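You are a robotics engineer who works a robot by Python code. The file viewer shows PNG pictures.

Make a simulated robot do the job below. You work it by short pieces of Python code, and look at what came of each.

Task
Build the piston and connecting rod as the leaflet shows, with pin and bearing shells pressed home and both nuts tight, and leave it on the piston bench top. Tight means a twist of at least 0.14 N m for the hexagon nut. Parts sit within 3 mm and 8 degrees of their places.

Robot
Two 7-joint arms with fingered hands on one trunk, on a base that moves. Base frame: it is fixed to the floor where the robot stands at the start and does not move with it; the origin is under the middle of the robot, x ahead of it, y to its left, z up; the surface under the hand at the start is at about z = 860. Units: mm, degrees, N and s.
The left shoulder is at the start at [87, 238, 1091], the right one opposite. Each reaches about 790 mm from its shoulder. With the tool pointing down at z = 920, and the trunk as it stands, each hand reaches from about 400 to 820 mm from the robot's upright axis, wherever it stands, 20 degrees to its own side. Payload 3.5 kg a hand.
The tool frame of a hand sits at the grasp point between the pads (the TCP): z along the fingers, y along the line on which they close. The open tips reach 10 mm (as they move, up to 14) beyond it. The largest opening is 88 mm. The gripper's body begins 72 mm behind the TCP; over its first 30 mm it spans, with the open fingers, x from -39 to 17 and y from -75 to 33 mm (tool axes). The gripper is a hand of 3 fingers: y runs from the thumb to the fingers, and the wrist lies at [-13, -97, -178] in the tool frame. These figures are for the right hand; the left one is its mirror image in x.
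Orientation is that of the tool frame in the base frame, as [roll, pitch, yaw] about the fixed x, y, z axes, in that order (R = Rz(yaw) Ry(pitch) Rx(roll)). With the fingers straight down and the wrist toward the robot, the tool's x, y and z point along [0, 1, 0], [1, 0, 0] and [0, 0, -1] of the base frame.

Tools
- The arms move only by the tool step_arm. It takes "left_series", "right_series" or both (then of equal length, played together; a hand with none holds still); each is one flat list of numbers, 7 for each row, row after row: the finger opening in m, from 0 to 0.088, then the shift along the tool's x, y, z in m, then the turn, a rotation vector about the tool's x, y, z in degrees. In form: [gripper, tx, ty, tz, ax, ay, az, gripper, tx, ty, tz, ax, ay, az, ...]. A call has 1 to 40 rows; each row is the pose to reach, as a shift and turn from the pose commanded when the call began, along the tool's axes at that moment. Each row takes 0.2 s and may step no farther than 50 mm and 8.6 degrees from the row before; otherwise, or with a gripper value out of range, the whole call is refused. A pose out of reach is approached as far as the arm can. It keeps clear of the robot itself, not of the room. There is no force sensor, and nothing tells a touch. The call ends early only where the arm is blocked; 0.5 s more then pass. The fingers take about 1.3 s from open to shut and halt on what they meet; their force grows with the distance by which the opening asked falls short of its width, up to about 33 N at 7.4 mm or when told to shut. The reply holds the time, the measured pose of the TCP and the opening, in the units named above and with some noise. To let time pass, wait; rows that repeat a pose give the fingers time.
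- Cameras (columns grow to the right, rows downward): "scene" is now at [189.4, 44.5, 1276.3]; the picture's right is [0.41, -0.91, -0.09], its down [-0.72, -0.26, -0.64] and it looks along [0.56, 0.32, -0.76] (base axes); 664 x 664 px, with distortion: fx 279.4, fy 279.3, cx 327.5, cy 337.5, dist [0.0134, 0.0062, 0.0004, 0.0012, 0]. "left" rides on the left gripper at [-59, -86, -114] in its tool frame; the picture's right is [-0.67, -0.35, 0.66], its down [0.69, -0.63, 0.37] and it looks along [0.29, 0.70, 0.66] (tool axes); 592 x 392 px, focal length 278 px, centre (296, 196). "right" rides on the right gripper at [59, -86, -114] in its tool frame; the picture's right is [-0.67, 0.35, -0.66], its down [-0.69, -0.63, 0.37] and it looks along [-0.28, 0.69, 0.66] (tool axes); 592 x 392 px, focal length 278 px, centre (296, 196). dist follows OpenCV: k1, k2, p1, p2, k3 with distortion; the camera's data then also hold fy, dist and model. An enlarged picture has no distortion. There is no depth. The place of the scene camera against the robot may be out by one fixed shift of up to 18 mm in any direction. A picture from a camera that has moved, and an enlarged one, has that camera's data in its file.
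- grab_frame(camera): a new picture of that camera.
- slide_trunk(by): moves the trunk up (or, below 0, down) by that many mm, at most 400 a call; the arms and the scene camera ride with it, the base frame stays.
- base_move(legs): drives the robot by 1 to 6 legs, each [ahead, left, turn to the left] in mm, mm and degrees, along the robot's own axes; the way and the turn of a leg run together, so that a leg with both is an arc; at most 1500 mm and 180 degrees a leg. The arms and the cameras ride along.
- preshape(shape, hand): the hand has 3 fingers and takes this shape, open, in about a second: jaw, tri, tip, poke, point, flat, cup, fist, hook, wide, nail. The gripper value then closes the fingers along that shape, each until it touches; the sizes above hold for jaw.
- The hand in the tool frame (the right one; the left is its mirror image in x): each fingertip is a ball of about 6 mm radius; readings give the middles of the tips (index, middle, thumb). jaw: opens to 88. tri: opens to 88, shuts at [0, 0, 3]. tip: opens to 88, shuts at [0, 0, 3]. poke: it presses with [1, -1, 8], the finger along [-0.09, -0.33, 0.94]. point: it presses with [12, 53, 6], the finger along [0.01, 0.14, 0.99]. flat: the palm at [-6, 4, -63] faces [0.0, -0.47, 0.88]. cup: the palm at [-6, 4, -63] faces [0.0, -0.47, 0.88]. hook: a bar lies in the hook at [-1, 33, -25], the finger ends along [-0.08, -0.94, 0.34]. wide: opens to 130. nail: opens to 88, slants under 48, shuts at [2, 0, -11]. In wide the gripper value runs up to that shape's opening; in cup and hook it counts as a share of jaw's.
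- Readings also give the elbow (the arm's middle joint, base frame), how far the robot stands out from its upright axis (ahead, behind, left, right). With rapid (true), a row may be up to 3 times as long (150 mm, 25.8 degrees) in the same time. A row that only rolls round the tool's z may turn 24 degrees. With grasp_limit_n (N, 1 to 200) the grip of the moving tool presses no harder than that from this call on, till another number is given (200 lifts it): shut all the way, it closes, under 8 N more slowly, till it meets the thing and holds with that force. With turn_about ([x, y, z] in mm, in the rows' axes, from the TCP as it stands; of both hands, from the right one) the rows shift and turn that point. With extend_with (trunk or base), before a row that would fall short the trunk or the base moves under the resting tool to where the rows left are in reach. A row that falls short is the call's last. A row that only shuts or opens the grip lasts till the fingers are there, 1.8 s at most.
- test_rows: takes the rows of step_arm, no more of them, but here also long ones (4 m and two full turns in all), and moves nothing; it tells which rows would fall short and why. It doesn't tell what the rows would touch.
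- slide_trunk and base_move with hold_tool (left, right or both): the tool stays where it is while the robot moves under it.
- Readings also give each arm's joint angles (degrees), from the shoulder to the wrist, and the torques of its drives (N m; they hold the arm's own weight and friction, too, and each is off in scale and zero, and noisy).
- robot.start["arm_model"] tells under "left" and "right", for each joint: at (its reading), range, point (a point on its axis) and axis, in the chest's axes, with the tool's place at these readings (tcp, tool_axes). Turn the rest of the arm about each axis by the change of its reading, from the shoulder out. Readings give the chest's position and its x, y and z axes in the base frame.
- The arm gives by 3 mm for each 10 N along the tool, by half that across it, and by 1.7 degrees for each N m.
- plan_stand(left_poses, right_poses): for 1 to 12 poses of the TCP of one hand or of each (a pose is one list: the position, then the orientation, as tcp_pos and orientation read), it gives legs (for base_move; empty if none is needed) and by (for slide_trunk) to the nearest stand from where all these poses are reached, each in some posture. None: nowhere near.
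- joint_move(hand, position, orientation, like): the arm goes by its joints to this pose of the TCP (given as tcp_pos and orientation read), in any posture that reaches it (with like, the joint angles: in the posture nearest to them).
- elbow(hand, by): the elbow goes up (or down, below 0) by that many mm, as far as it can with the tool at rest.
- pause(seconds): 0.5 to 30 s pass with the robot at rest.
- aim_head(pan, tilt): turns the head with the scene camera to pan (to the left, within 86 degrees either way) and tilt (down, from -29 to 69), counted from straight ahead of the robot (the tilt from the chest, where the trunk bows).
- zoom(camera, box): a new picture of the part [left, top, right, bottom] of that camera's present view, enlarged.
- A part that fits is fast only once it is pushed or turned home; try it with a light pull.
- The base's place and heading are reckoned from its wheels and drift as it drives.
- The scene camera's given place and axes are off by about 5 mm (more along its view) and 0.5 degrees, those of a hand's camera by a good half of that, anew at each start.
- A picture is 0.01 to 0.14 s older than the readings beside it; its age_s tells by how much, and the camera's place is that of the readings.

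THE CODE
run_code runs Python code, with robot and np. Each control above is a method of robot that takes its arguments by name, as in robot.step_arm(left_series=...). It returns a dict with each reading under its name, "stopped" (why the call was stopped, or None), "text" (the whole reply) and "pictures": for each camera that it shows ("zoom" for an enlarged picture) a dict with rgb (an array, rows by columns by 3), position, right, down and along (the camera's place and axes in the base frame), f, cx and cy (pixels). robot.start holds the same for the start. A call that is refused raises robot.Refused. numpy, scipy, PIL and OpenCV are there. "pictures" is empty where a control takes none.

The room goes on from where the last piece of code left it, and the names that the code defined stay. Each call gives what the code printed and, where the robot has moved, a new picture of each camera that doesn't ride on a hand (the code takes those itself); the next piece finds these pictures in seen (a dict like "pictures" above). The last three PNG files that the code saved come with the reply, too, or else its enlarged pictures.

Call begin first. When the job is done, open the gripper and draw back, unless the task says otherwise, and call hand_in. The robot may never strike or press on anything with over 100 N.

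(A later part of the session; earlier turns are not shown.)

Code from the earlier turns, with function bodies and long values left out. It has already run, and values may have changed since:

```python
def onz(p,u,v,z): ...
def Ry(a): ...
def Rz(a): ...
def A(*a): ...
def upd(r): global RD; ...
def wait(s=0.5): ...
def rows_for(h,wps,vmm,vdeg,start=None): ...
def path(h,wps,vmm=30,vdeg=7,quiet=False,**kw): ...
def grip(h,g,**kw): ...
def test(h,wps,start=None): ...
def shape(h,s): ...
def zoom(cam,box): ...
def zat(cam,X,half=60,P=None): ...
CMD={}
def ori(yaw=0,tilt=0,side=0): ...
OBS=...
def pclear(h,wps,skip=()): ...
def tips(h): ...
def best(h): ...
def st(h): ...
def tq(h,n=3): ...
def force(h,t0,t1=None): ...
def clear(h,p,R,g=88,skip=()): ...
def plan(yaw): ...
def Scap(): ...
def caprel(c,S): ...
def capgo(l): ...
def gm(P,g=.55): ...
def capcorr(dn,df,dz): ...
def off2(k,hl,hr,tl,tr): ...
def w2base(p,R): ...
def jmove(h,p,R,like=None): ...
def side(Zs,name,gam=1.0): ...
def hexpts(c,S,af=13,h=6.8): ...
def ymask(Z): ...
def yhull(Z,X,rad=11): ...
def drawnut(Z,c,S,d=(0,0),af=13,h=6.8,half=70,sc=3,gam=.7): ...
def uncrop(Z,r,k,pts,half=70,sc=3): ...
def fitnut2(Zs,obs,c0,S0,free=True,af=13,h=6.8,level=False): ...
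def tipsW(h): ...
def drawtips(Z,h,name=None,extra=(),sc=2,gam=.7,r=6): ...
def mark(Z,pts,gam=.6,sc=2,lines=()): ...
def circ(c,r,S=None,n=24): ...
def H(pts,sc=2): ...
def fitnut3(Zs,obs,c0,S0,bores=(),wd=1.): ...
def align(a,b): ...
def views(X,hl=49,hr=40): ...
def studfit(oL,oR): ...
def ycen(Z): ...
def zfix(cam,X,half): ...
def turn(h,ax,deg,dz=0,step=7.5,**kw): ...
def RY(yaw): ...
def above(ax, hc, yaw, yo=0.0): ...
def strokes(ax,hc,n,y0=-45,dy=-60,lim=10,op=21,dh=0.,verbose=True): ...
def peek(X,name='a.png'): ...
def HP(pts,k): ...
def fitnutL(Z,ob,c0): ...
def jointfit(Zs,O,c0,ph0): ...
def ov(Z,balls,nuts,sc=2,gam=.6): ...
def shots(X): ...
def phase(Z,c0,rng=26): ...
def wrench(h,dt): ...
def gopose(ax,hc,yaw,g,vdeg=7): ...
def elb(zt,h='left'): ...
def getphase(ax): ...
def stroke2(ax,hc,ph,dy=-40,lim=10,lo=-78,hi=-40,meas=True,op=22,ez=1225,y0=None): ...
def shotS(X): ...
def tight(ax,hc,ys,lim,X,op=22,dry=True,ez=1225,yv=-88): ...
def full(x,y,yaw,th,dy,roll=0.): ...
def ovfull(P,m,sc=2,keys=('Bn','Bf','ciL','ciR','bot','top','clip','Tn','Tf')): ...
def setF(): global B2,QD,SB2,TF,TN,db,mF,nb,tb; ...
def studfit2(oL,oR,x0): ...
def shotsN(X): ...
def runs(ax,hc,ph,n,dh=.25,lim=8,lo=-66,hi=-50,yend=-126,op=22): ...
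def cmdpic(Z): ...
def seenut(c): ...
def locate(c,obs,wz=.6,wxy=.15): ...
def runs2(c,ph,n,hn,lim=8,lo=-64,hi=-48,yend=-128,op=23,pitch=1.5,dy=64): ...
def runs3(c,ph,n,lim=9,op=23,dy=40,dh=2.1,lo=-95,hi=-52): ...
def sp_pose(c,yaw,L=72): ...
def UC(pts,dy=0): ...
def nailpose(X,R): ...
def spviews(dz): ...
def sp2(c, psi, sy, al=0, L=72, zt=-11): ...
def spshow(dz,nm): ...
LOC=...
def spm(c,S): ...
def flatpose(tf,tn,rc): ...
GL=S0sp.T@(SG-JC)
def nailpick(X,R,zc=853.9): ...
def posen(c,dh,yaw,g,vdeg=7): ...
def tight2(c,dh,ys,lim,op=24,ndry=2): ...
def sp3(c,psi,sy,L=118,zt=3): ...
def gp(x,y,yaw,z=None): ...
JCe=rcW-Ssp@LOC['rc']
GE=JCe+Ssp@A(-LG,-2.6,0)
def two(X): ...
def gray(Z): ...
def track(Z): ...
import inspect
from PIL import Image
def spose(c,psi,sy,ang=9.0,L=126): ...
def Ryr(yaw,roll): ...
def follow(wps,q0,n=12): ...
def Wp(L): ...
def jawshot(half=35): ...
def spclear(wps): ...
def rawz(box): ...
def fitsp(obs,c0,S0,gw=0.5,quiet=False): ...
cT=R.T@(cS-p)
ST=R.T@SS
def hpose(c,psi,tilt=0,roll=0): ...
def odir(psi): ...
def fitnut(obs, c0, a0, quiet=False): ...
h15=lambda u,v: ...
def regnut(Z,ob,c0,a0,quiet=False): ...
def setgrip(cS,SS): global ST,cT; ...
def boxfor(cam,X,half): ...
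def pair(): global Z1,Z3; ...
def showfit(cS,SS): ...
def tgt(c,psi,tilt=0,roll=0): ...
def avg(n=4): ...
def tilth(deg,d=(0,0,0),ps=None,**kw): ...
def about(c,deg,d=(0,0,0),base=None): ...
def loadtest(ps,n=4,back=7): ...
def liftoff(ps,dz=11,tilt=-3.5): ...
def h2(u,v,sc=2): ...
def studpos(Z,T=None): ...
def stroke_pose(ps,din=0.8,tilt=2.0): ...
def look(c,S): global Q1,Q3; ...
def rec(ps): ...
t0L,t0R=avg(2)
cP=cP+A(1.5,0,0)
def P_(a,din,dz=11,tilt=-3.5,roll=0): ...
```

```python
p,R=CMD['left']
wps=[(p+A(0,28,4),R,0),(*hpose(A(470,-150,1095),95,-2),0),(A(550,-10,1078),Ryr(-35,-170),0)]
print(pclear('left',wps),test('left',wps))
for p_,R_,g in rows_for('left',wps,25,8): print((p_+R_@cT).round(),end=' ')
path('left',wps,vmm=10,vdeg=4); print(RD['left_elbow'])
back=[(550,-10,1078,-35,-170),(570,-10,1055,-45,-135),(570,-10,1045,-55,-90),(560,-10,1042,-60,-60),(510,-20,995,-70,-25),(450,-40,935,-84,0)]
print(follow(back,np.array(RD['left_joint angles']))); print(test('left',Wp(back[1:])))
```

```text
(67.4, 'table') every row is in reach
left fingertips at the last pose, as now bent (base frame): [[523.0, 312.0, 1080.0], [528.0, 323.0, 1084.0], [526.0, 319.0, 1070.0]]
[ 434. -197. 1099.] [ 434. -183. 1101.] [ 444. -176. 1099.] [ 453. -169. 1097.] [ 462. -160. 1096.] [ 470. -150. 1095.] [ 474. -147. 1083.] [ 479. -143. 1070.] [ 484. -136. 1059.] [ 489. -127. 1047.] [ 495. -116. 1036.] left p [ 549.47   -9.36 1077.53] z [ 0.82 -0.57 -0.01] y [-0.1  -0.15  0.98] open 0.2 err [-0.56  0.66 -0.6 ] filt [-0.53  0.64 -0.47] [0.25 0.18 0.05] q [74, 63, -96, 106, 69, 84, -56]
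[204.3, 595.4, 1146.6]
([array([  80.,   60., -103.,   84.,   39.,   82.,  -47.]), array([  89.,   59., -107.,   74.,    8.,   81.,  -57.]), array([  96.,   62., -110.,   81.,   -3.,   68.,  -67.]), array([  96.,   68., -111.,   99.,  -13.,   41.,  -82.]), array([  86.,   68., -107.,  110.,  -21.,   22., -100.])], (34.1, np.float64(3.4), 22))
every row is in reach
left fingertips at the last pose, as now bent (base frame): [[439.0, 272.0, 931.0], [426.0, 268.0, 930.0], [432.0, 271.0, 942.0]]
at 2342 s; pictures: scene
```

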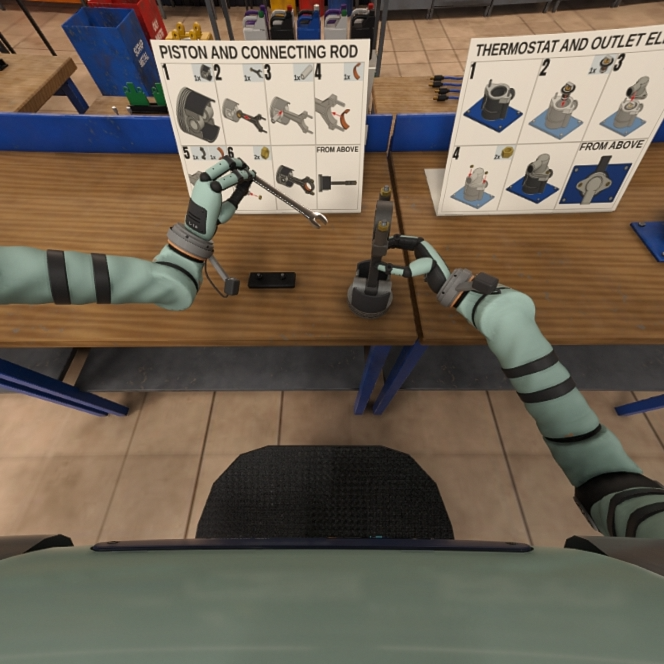

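```python
wps=Wp([(570,-10,1057,-45,-135),(570,-10,1045,-55,-90)])
print(pclear('left',wps),spclear(wps)); path('left',wps,vmm=12,vdeg=5)
print(RD['left_elbow']); elb(1060); st('left'); print(RD['left_elbow'])
back=[(570,-10,1045,-55,-90),(560,-10,1042,-60,-60),(510,-20,997,-70,-25),(450,-40,935,-84,0),(357,-96,915,-84,0),(357,-96,862,-84,0)]
print(follow(back,np.array(RD['left_joint angles']))); print(test('left',Wp(back[1:])))
```

```text
(43.9, 'holder') (np.float64(20.42004006348464), 'holder')
left p [ 569.68   -9.56 1043.53] z [ 0.57 -0.82 -0.01] y [-0.82 -0.58  0.  ] open 0.1 err [-0.27  0.4  -1.7 ] filt [-0.32  0.44 -1.47] [0.22 0.2  0.1 ] q [90, 60, -107, 76, 8, 80, -57]
[234.2, 568.4, 1202.3]
left p [ 570.18   -9.37 1044.39] z [ 0.58 -0.82 -0.  ] y [-0.82 -0.58  0.  ] open 0.1 err [0.72 0.82 0.3 ] filt [ 0.18  0.63 -0.61] [-0.04  0.09  0.1 ] q [54, 51, -42, 75, -46, 77, -20]
[199.3, 571.1, 1064.7]
([array([ 59.,  56., -46.,  80., -59.,  76., -34.]), array([ 54.,  62., -49.,  99., -75.,  62., -47.]), array([ 46.,  63., -53., 110., -86.,  49., -63.]), array([  41.,   60.,  -60.,  127., -115.,   40.,  -32.]), array([  38.,   57.,  -64.,  120., -114.,   35.,  -39.])], (16.6, np.float64(3.3), 35))
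every row is in reach
left fingertips at the last pose, as now bent (base frame): [[358.0, 200.0, 857.0], [345.0, 196.0, 858.0], [352.0, 199.0, 869.0]]
at 2347 s; pictures: scene
```

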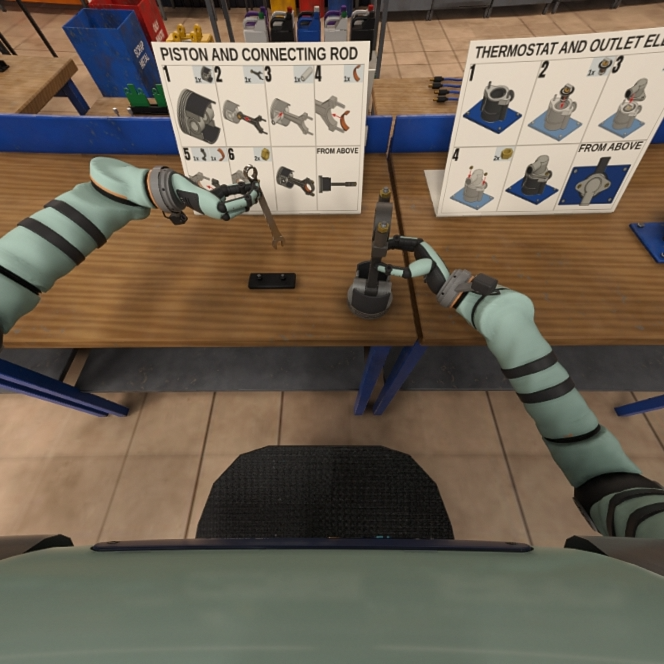

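```python
wps=Wp([(560,-10,1042,-60,-60),(510,-20,997,-70,-25),(440,-60,935,-84,0)])
print(pclear('left',wps),spclear(wps)); path('left',wps,vmm=12,vdeg=5)
p,R=best('left'); Xj=p+R@A(-123,0,20)
Z1=zat('scene',Xj,26); Z2=zoom('left',[480,25,592,130]); Z5=zat('scene',p,35)
Image.fromarray(mark(Z1,[Xj],sc=1.5,gam=.7)).save('a.png'); Image.fromarray(mark(Z2,[Xj],sc=2,gam=.8)).save('b.png'); Image.fromarray(drawtips(Z5,'left',None,sc=1,gam=.6)).save('c.png')
```

```text
(23.0, 'table') (np.float64(34.69965033985352), 'holder')
left p [438.46 -59.19 935.75] z [ 0.1  -0.99  0.  ] y [ 0. -0. -1.] open 0.1 err [-1.98  0.86  1.1 ] filt [-1.54  0.81  0.75] [-0. -0.  0.] q [47, 62, -55, 114, -92, 46, -55]
at 2353 s; pictures: scene, a.png, b.png, c.png
```

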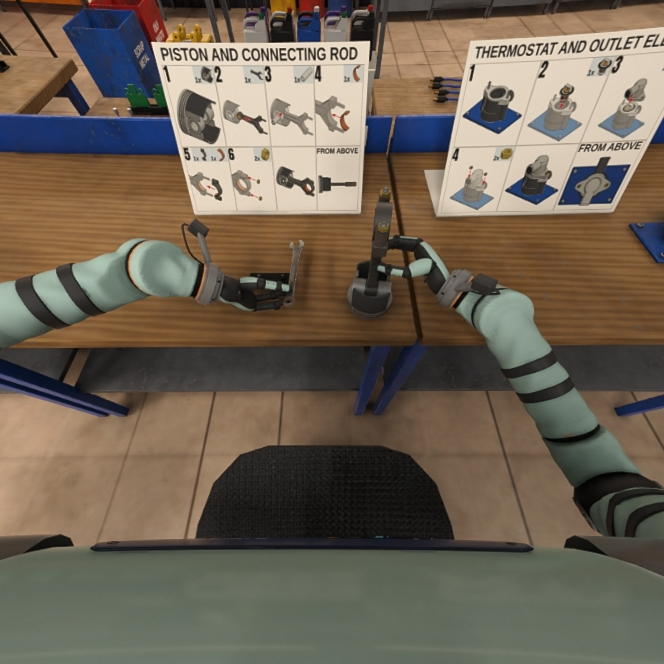

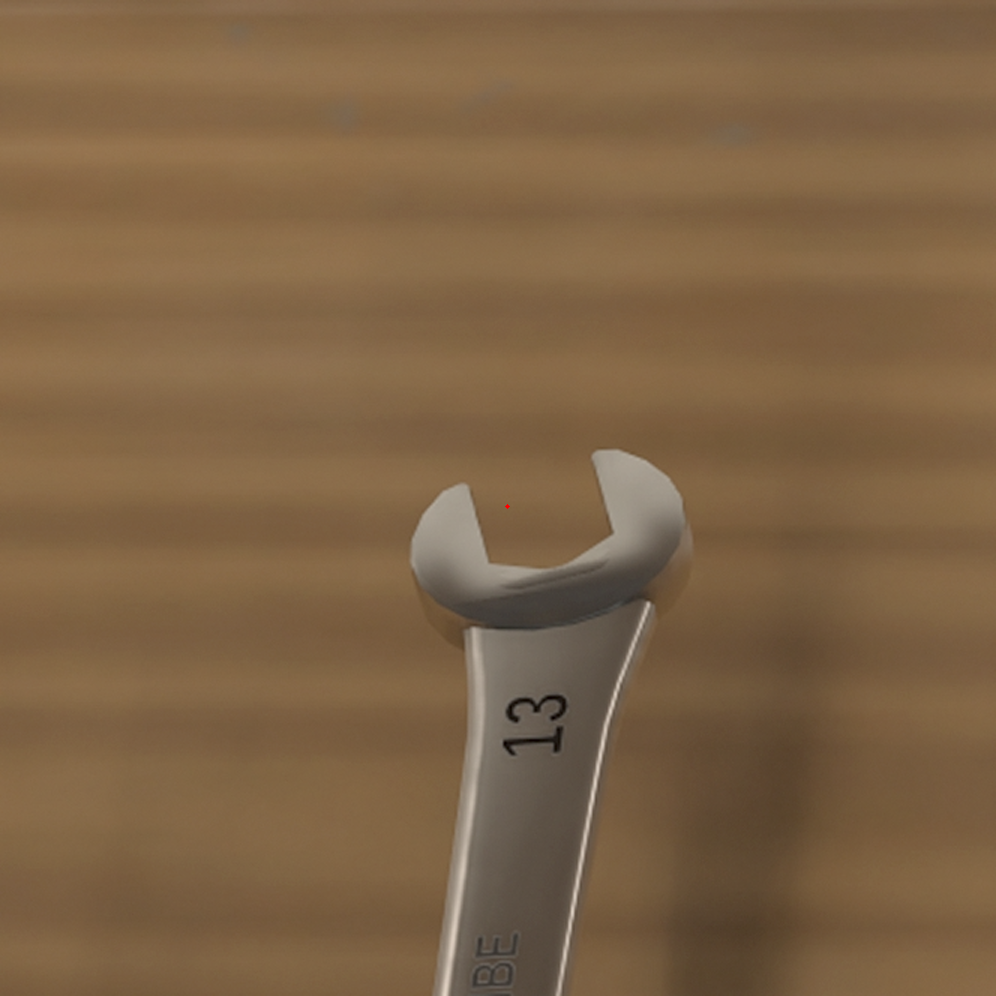

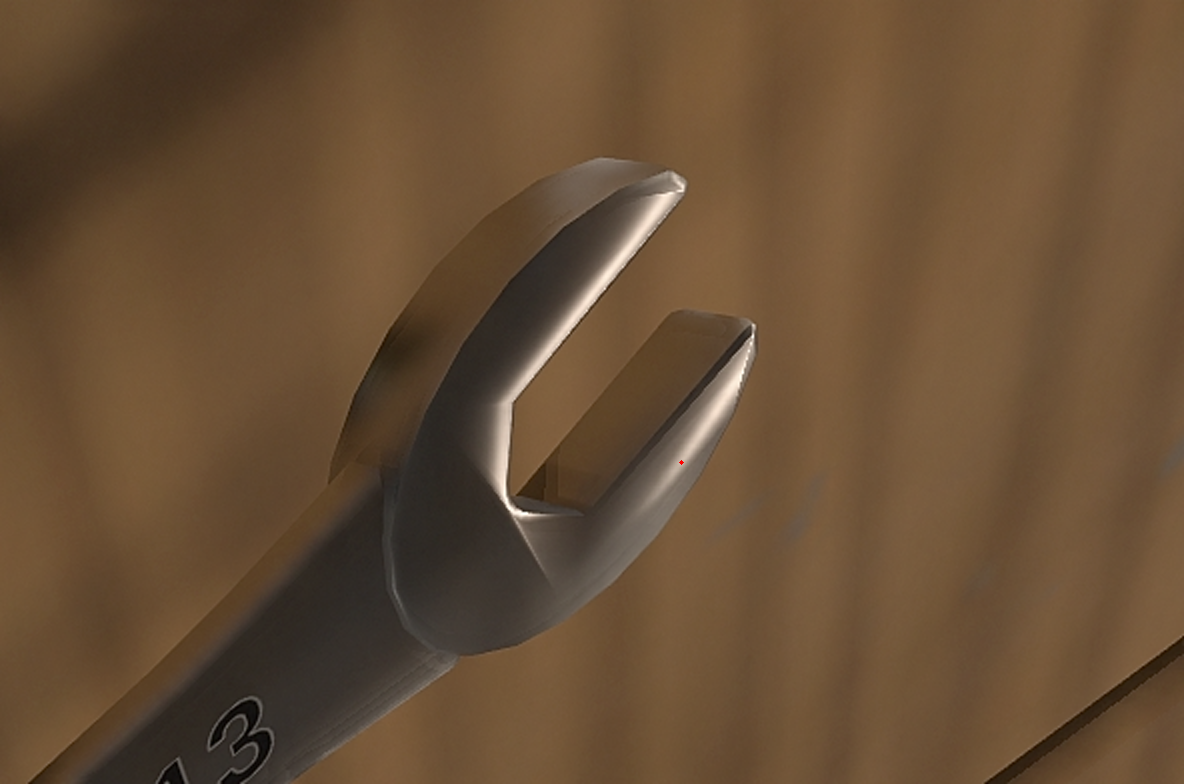

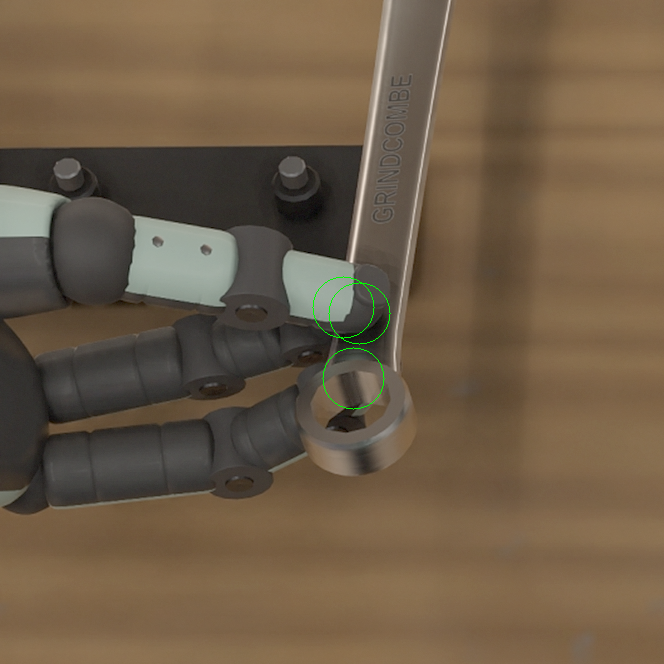

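```python
Qs=dict(Z1); Qs['position']=Z1['position']+4.3*Z1['down']-0.6*Z1['right']
obs=[(Qs,'cn',h15(490,563)),(Qs,'cf',h15(614,532)),(Qs,'tn',h15(467,485)),(Qs,'tf',h15(592,455)),(Z2,'cn',h2(514,402)),(Z2,'cf',h2(585,514)),(Z2,'tn',h2(686,188)),(Z2,'tf',h2(752,325)),(Z2,'tfb',h2(675,312))]
cS,SS=fitsp(obs,Xj,Rz(-3),gw=.3); setgrip(cS,SS); print(JCe,GE)
def epose(c,a,tilt=0):
    S=Rz(a)@Ry(tilt); R=S@ST.T; return c-R@cT,R
ce=A(483,-103.8,862.6)
for dz in (50,12,0):
    p,R=epose(ce+A(0,0,dz),-3); print(p.round(1),R[:,2].round(2),R[:,1].round(2),clear('left',p,R,0))
print(OBS)
```

```text
rms 0.54 c [565.5 -68.5 923.6] shank [ 0.99 -0.06 -0.09] normal [0.1  0.14 0.98] in tool [-125.3   12.1   22.6] grip err [ 1.3 -1.5 -1.6]
[ 481.32 -103.81  863.  ] [355.37 -99.35 861.6 ]
[357.  -96.  912.5] [ 0.11 -0.99 -0.13] [ 0.1   0.14 -0.99] (12.9, 'table')
[357.  -96.  874.5] [ 0.11 -0.99 -0.13] [ 0.1   0.14 -0.99] (4.3, 'table')
[357.  -96.  862.5] [ 0.11 -0.99 -0.13] [ 0.1   0.14 -0.99] (4.3, 'table')
{'piston': ('cyl', 470.6, -217.17665986393027, 45, 931.5), 'holder': ('box', 505, 548, -62, 42, 885), 'span': ('box', 635, 680, -200, -10, 870)}
at 2353 s; pictures: none, as the robot has not moved
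```

```python
ce=A(482,-103.8,862.6)
wps=[(*epose(ce+A(30,10,65),-3),0),(*epose(ce+A(0,0,50),-3),0),(*epose(ce+A(0,0,10),-3),0)]
print(pclear('left',wps),test('left',wps)); path('left',wps,vmm=8,vdeg=3)
p,R=best('left')
Z1=zat('scene',A(410,-100,870),65); Z2=zoom('left',[480,25,592,130])
m=spm(ce+A(0,0,10),Rz(-3)); P_=np.array([m[k] for k in LOC])
Image.fromarray(mark(Z1,[P_],sc=1.5,gam=.7)).save('a.png'); Image.fromarray(mark(Z2,[P_],sc=2,gam=.8)).save('b.png')
```

```text
(5.3, 'table') every row is in reach
left fingertips at the last pose, as now bent (base frame): [[358.0, 200.0, 868.0], [343.0, 196.0, 867.0], [349.0, 198.0, 879.0]]
left p [354.42 -95.71 873.29] z [ 0.11 -0.99 -0.13] y [ 0.1   0.14 -0.99] open 0.4 err [-1.55  0.14  0.81] filt [-1.55  0.29  0.8 ] [ 0.13  0.14 -0.03] q [42, 58, -64, 127, -135, 45, -25]
at 2357 s; pictures: scene, a.png, b.png
```

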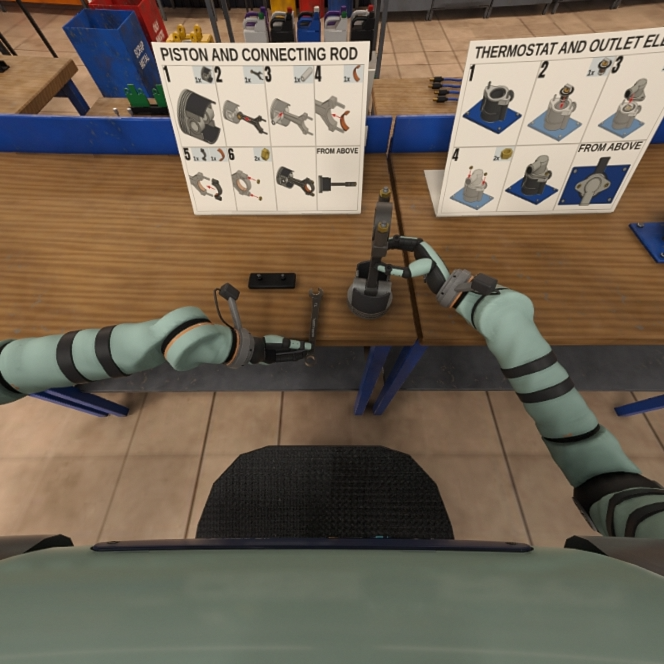

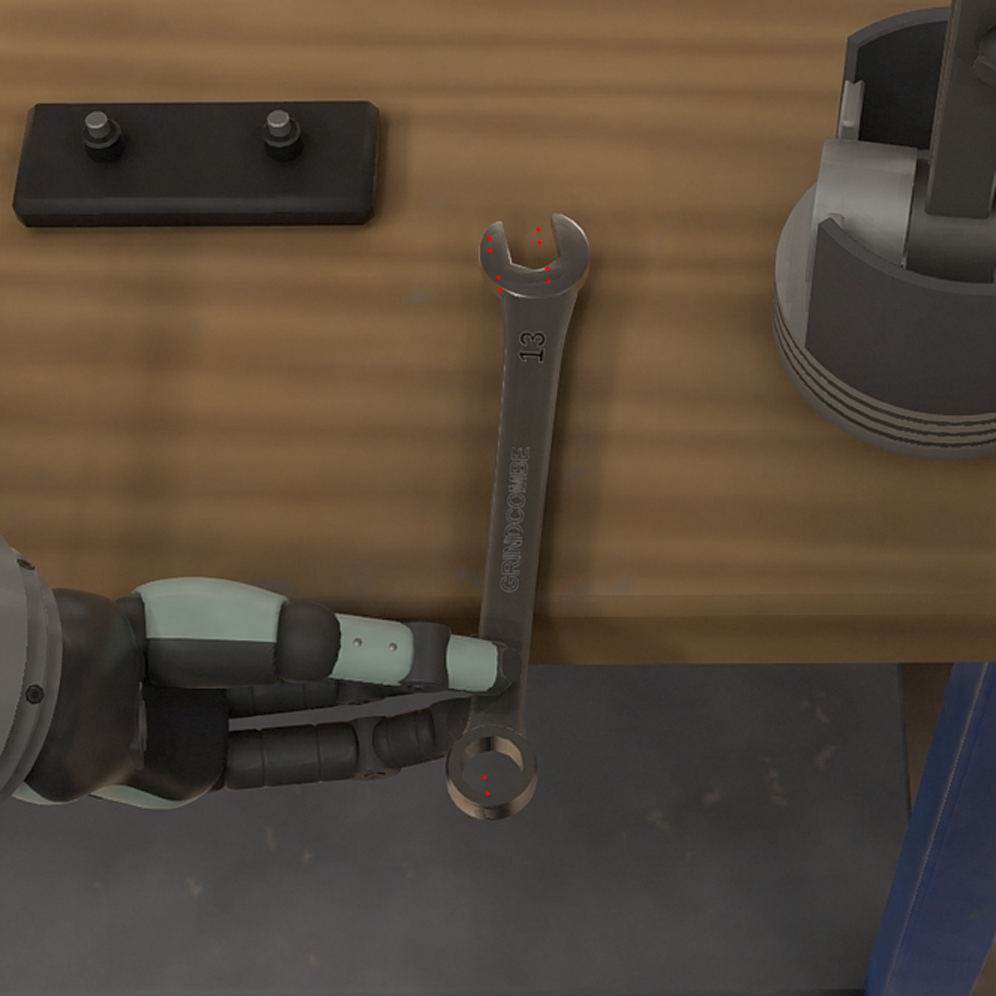

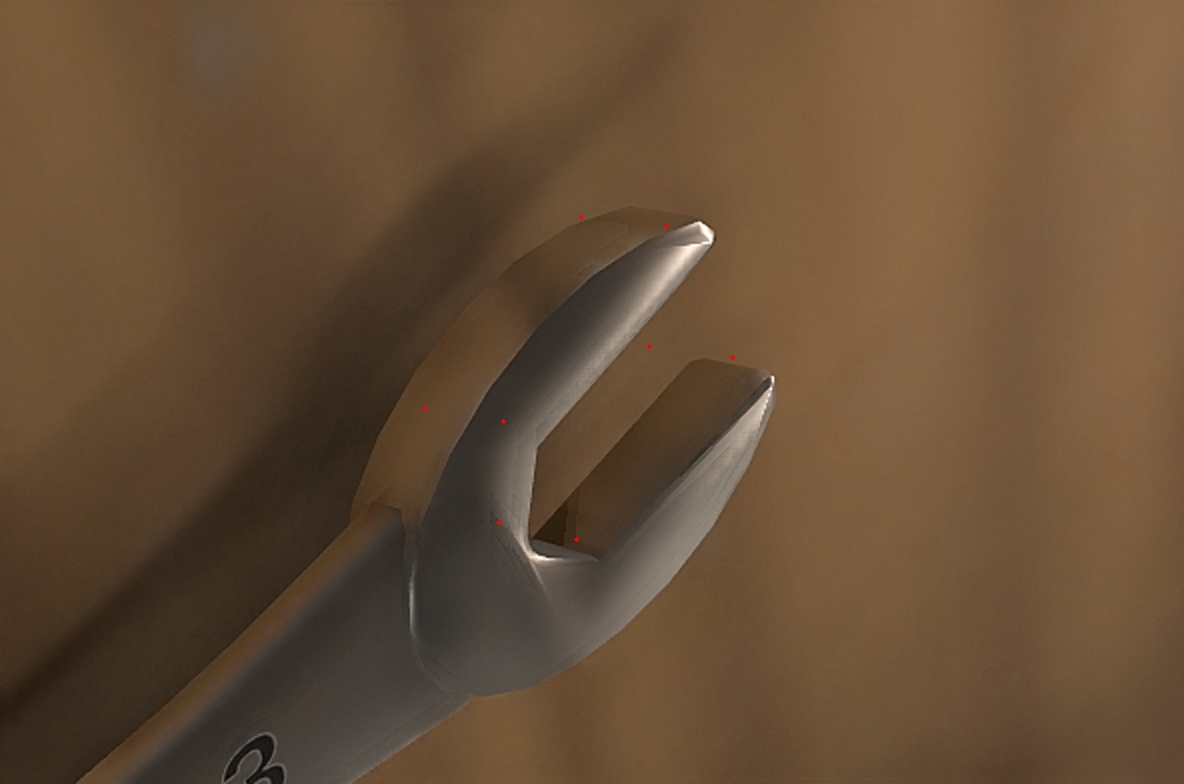

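```python
tb0=tq('left',1)
path('left',[(*epose(ce+A(2,0,2),-3,1.2),0),(*epose(ce+A(2,0,-4),-3,1.2),0)],vmm=2.5,vdeg=1.5)
print(force('left',tb0).round(1),RD['left_fingertips'])
Z1=zat('scene',A(410,-100,870),65); Z2=zoom('left',[330,25,592,275])
Image.fromarray(mark(Z1,[],sc=1.5,gam=.7)).save('a.png'); Image.fromarray(mark(Z2,[],sc=2,gam=.7)).save('b.png')
```

```text
left p [357.08 -95.58 861.67] z [ 0.11 -0.99 -0.13] y [ 0.08  0.14 -0.99] open 0.4 err [-0.25  0.55  0.26] filt [-0.91  0.41  0.54] [ 0.07 -0.06  0.08] q [41, 57, -65, 125, -133, 44, -26]
[-0.1 -0.3 -0.4] [[-7.1, 4.6, 4.5], [7.2, 5.3, 3.1], [0.4, -5.9, 1.8]]
at 2359 s; pictures: scene, a.png, b.png
```

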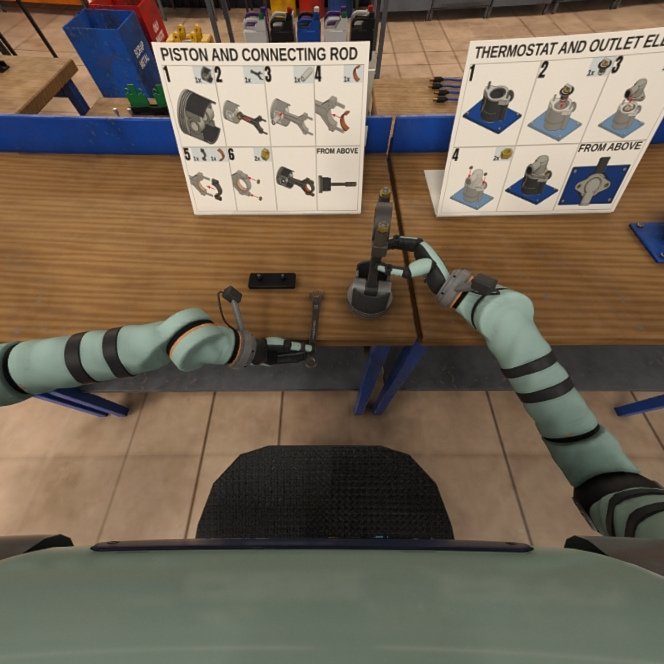

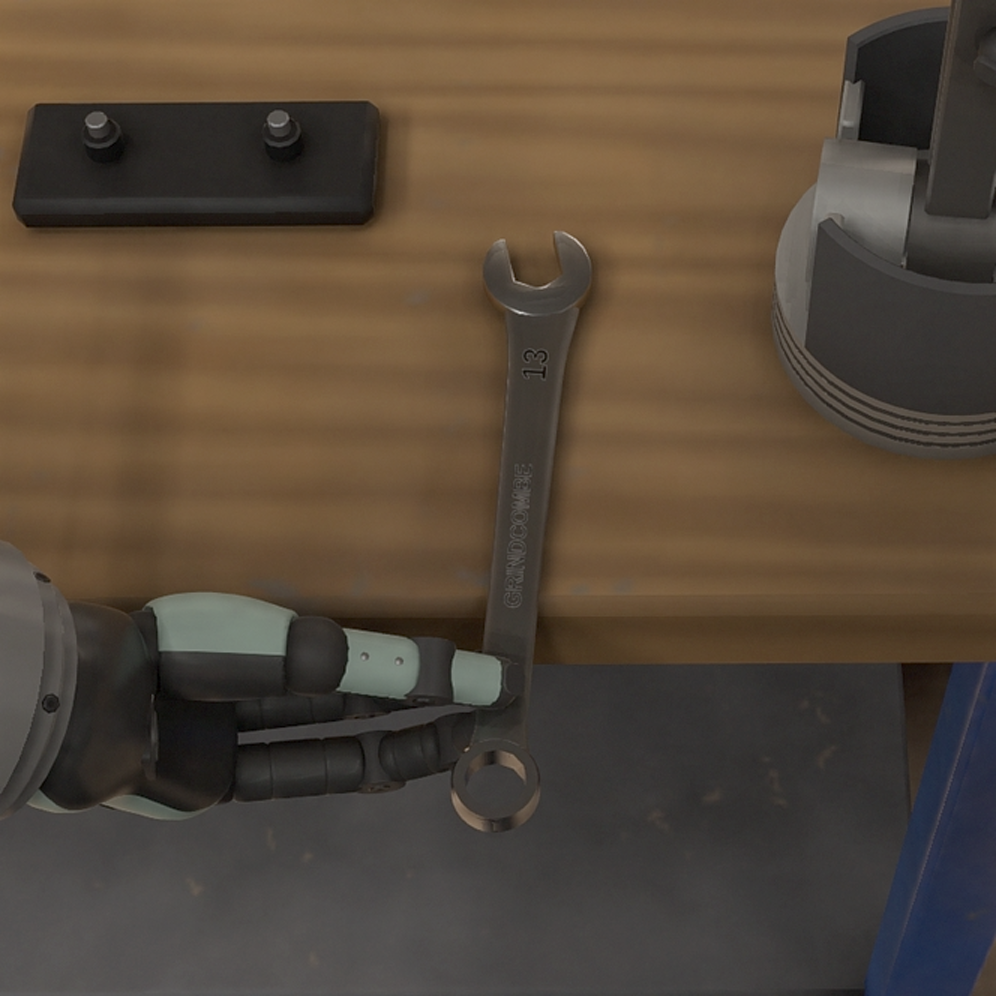

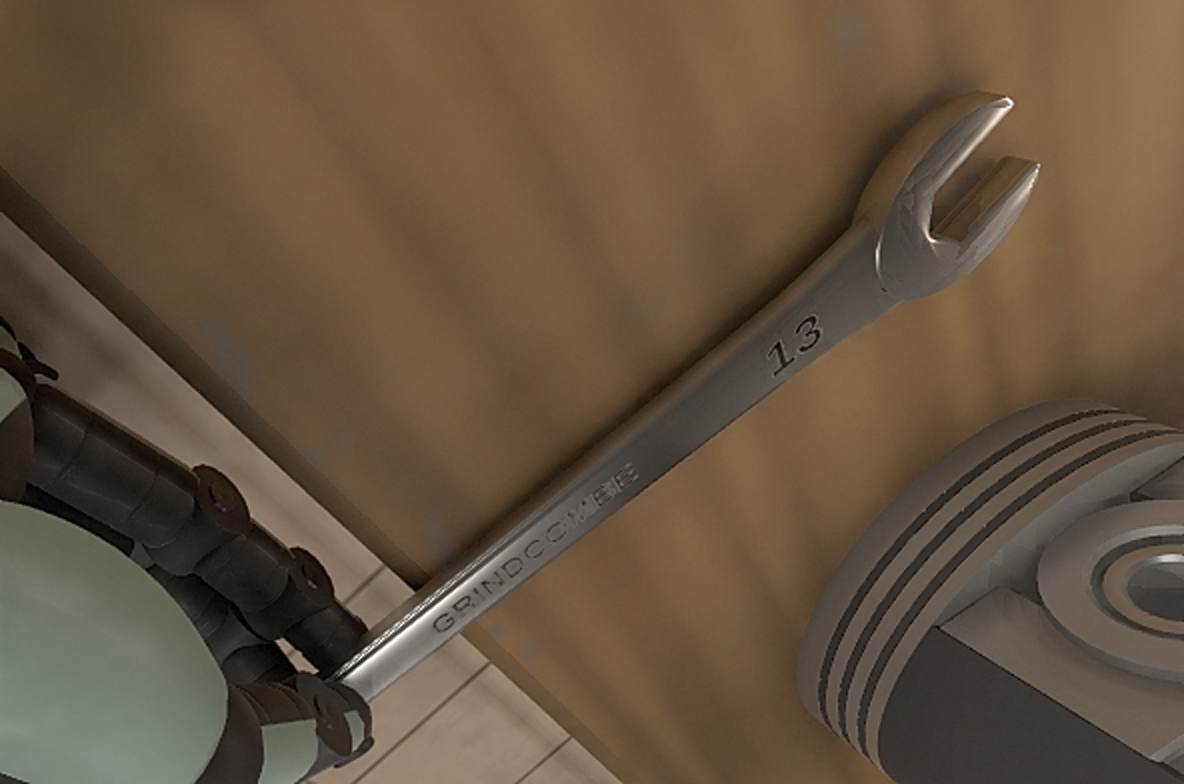

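```python
grip('left',8); Za=zoom('left',[330,25,592,275])
grip('left',26); Zb=zoom('left',[330,25,592,275]); print(RD['left_fingertips'])
Image.fromarray(np.concatenate([mark(Za,[],sc=1.3,gam=.7),mark(Zb,[],sc=1.3,gam=.7)],1)).save('b.png')
Z1=zat('scene',A(410,-100,870),65); Image.fromarray(mark(Z1,[],sc=1.5,gam=.7)).save('a.png')
```

```text
left p [357.08 -95.58 861.67] z [ 0.11 -0.99 -0.13] y [ 0.08  0.14 -0.99] open 7.7 err [-0.25  0.55  0.56] filt [-0.91  0.41  0.54] [ 0.07 -0.16  0.08] q [41, 57, -65, 125, -133, 44, -26]
left p [357.08 -95.58 861.67] z [ 0.11 -0.99 -0.13] y [ 0.08  0.14 -0.99] open 26.9 err [-0.25  0.55  0.56] filt [-0.91  0.41  0.54] [ 0.07 -0.16  0.08] q [41, 57, -65, 125, -133, 44, -26]
[[-6.8, 19.2, 3.7], [8.0, 18.9, 3.0], [-0.6, -19.2, 1.5]]
at 2361 s; pictures: scene, b.png, a.png
```

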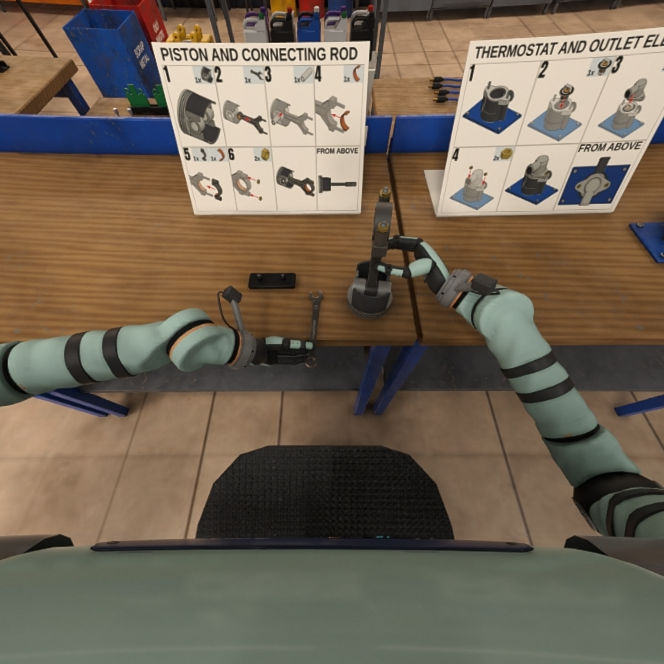

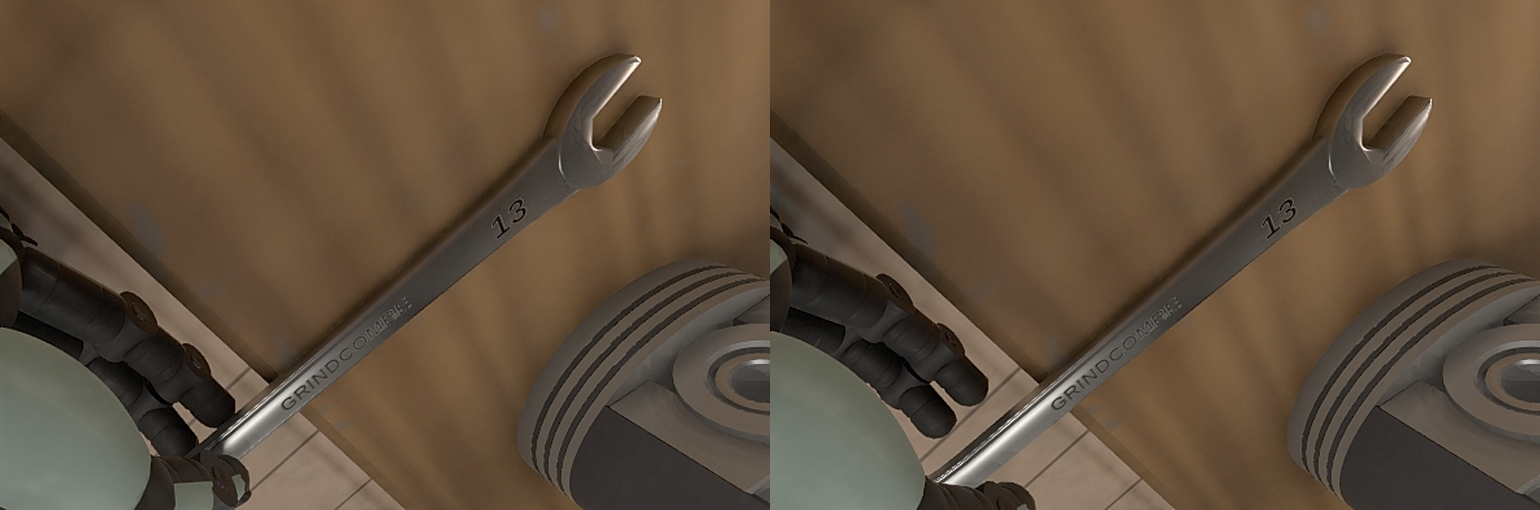

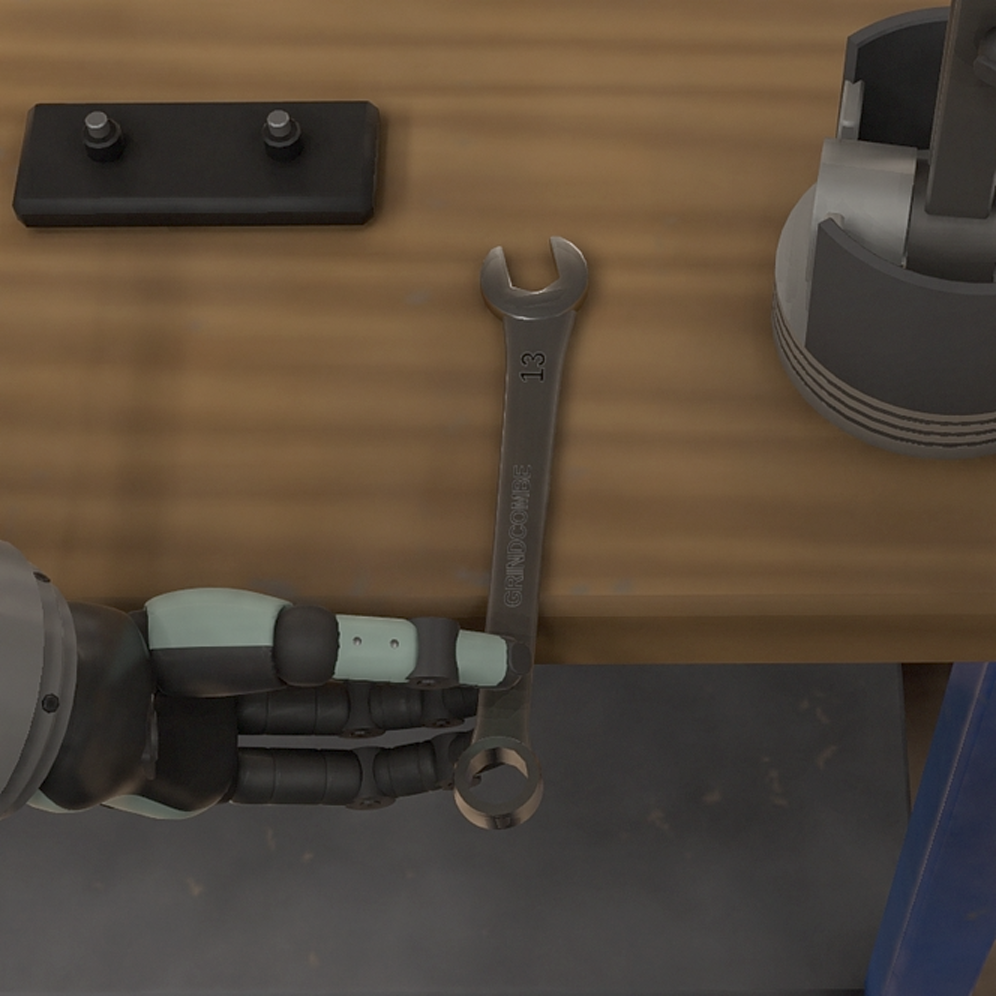

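```python
p,R=CMD['left']
wps=[(p-45*R[:,2],R,26),(p-70*R[:,2]+A(0,0,70),R,26),(A(400,70,1030),R,26)]
print(pclear('left',wps),test('left',wps)); path('left',wps,vmm=14,vdeg=4)
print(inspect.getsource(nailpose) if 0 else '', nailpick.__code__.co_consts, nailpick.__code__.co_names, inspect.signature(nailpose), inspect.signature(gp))
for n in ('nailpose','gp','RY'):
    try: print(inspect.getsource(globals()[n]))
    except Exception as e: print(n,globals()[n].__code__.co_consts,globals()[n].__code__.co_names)
Z1=zat('scene',A(410,-100,862),55); Image.fromarray(mark(Z1,[],sc=2,gam=.7)[:,400:1000]).save('a.png')
```

```text
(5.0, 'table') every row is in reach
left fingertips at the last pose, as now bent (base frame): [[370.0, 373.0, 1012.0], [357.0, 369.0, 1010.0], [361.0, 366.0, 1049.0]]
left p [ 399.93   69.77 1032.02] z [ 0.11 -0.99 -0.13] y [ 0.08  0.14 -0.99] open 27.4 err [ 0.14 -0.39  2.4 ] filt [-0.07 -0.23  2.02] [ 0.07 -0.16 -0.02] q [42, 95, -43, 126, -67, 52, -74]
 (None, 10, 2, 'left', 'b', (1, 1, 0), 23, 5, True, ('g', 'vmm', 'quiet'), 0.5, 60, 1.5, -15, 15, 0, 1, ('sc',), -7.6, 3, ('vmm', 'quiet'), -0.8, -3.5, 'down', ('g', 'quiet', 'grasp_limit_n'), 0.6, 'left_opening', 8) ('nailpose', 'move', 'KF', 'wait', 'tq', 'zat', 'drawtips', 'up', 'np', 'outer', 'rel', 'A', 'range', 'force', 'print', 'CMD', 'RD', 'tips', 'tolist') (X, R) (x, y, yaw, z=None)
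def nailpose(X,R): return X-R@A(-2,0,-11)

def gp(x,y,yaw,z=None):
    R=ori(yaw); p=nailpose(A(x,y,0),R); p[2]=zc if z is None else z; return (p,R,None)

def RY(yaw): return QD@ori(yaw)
at 2366 s; pictures: scene, a.png
```

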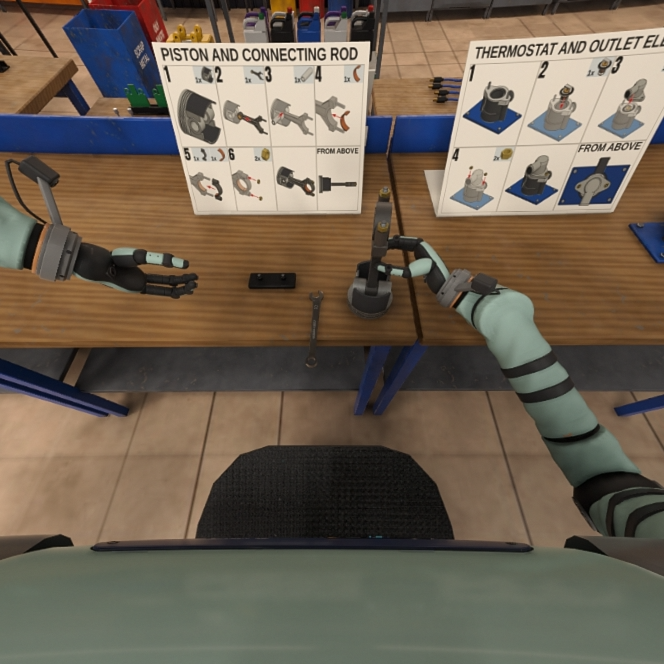

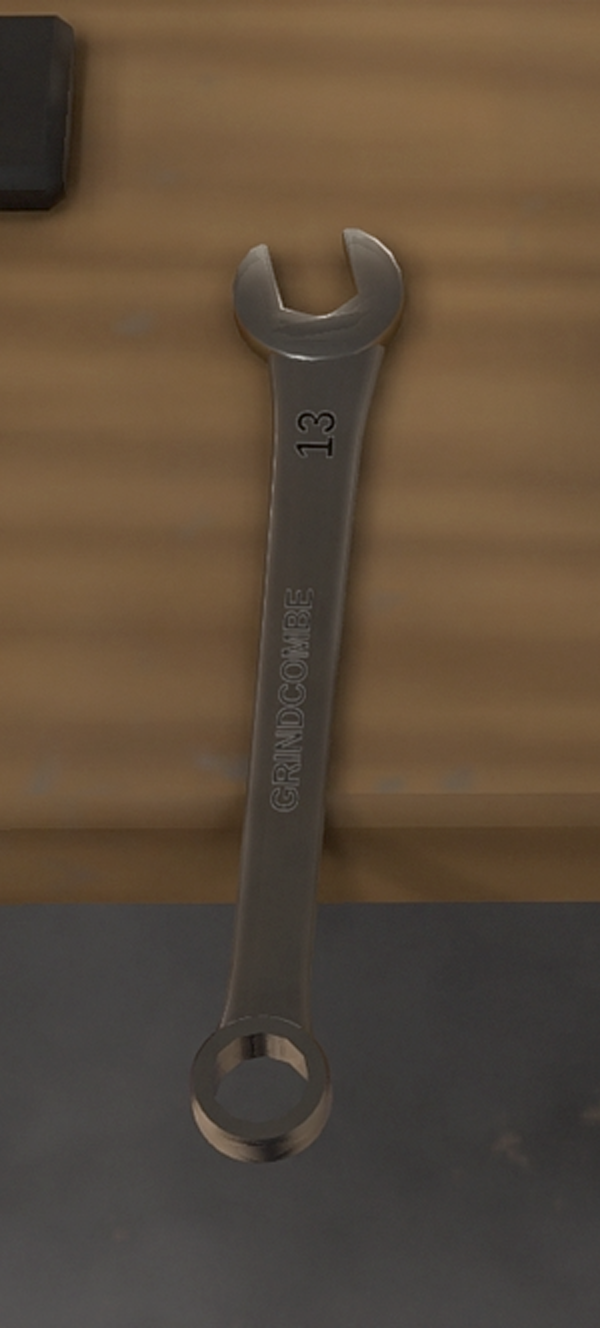

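```python
jmove('left',A(420,90,1030),ori(-90),[62,80,-46,112,142,-81,-24]); st('left')
shape('left','nail'); grip('left',23)
Qs=dict(Z1); Qs['position']=Z1['position']+4.0*Z1['down']-0.6*Z1['right']
tf_=onz(Qs,*h2(745,232),865.3); tn_=onz(Qs,*h2(666,245),865.3); rc_=onz(Qs,*h2(662,1079),866.5)
cE,SE,aE=flatpose(tf_,tn_,rc_); XG=cE+SE@GL; print(XG)
wps=[(nailpose(A(XG[0],XG[1]+60,960),ori(aE-90)),ori(aE-90),23),(nailpose(A(XG[0],XG[1],885),ori(aE-90)),ori(aE-90),23)]
print(pclear('left',wps),test('left',wps))
```

```text
left p [ 420.26   89.46 1030.22] z [-0.   -0.01 -1.  ] y [ 0.   -1.    0.01] open 27.4 err [ 0.34 -0.61 -0.2 ] filt [ 0.26 -0.54  0.22] [-0.3 -0.  -0. ] q [61, 79, -45, 112, 142, -81, -24]
left p [ 420.26   89.46 1030.22] z [-0.   -0.01 -1.  ] y [ 0.   -1.    0.01] open 27.4 err [ 0.34 -0.61 -0.2 ] filt [ 0.26 -0.54  0.22] [-0.3 -0.  -0. ] q [61, 79, -45, 112, 142, -81, -24]
left p [ 420.25   89.93 1030.45] z [-0. -0. -1.] y [-0. -1.  0.] open 23.6 err [0.23 0.43 0.7 ] filt [ 0.25 -0.07  0.45] [-0.1  0.  -0.1] q [61, 79, -45, 112, 142, -81, -24]
len 160.41103785283855 161.60195698072468 ang -3.142977837855328 [ 482.34 -106.12  863.6 ]
[ 411.6  -105.53  863.5 ]
(3.0, 'table') every row is in reach
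left fingertips at the last pose, as now bent (base frame): [[407.0, 183.0, 885.0], [414.0, 205.0, 914.0], [403.0, 218.0, 885.0]]
at 2372 s; pictures: scene
```

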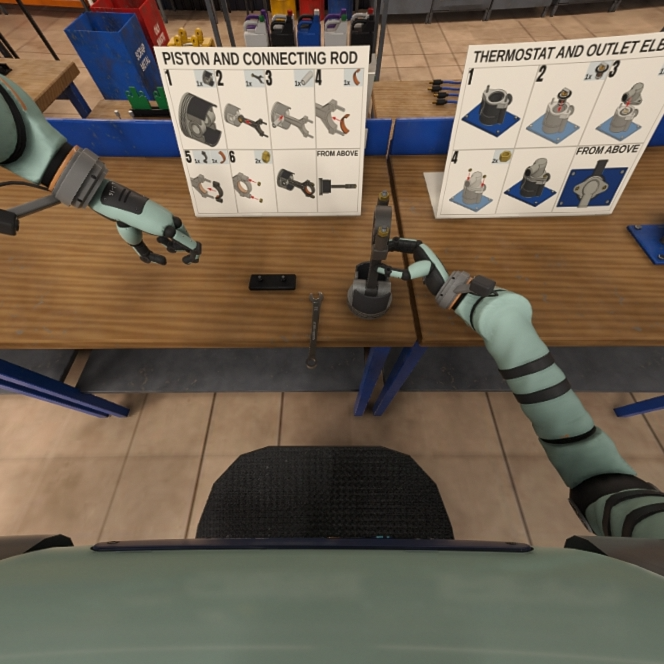

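```python
RG=ori(aE-90)
print(pclear('left',wps,skip=('table',)))
path('left',wps,vmm=14,vdeg=4); wait(.5)
Z2=zat('left',XG,60); Z1=zat('scene',XG,40)
line=np.array([XG+SE[:,0]*t+A(0,0,1) for t in np.arange(-25,26,5)])
Image.fromarray(drawtips(Z2,'left',None,[line],sc=2,gam=.7)).save('a.png'); Image.fromarray(drawtips(Z1,'left',None,[line],sc=1.5,gam=.7)).save('b.png'); print(tips('left') if 1 else '')
```

```text
(28.2, 'piston')
left p [ 413.57 -105.77  874.17] z [-0.  0. -1.] y [-0.05 -1.   -0.  ] open 23.6 err [-0.1  -0.14  0.1 ] filt [-0.03 -0.13  0.17] [0.11 0.09 0.04] q [60, 42, -62, 104, 102, -67, -10]
[[ -2.5  18.2 -11.2]
 [  7.5  -2.3 -39.2]
 [ -2.3 -18.7 -10.6]]
at 2378 s; pictures: scene, a.png, b.png
```

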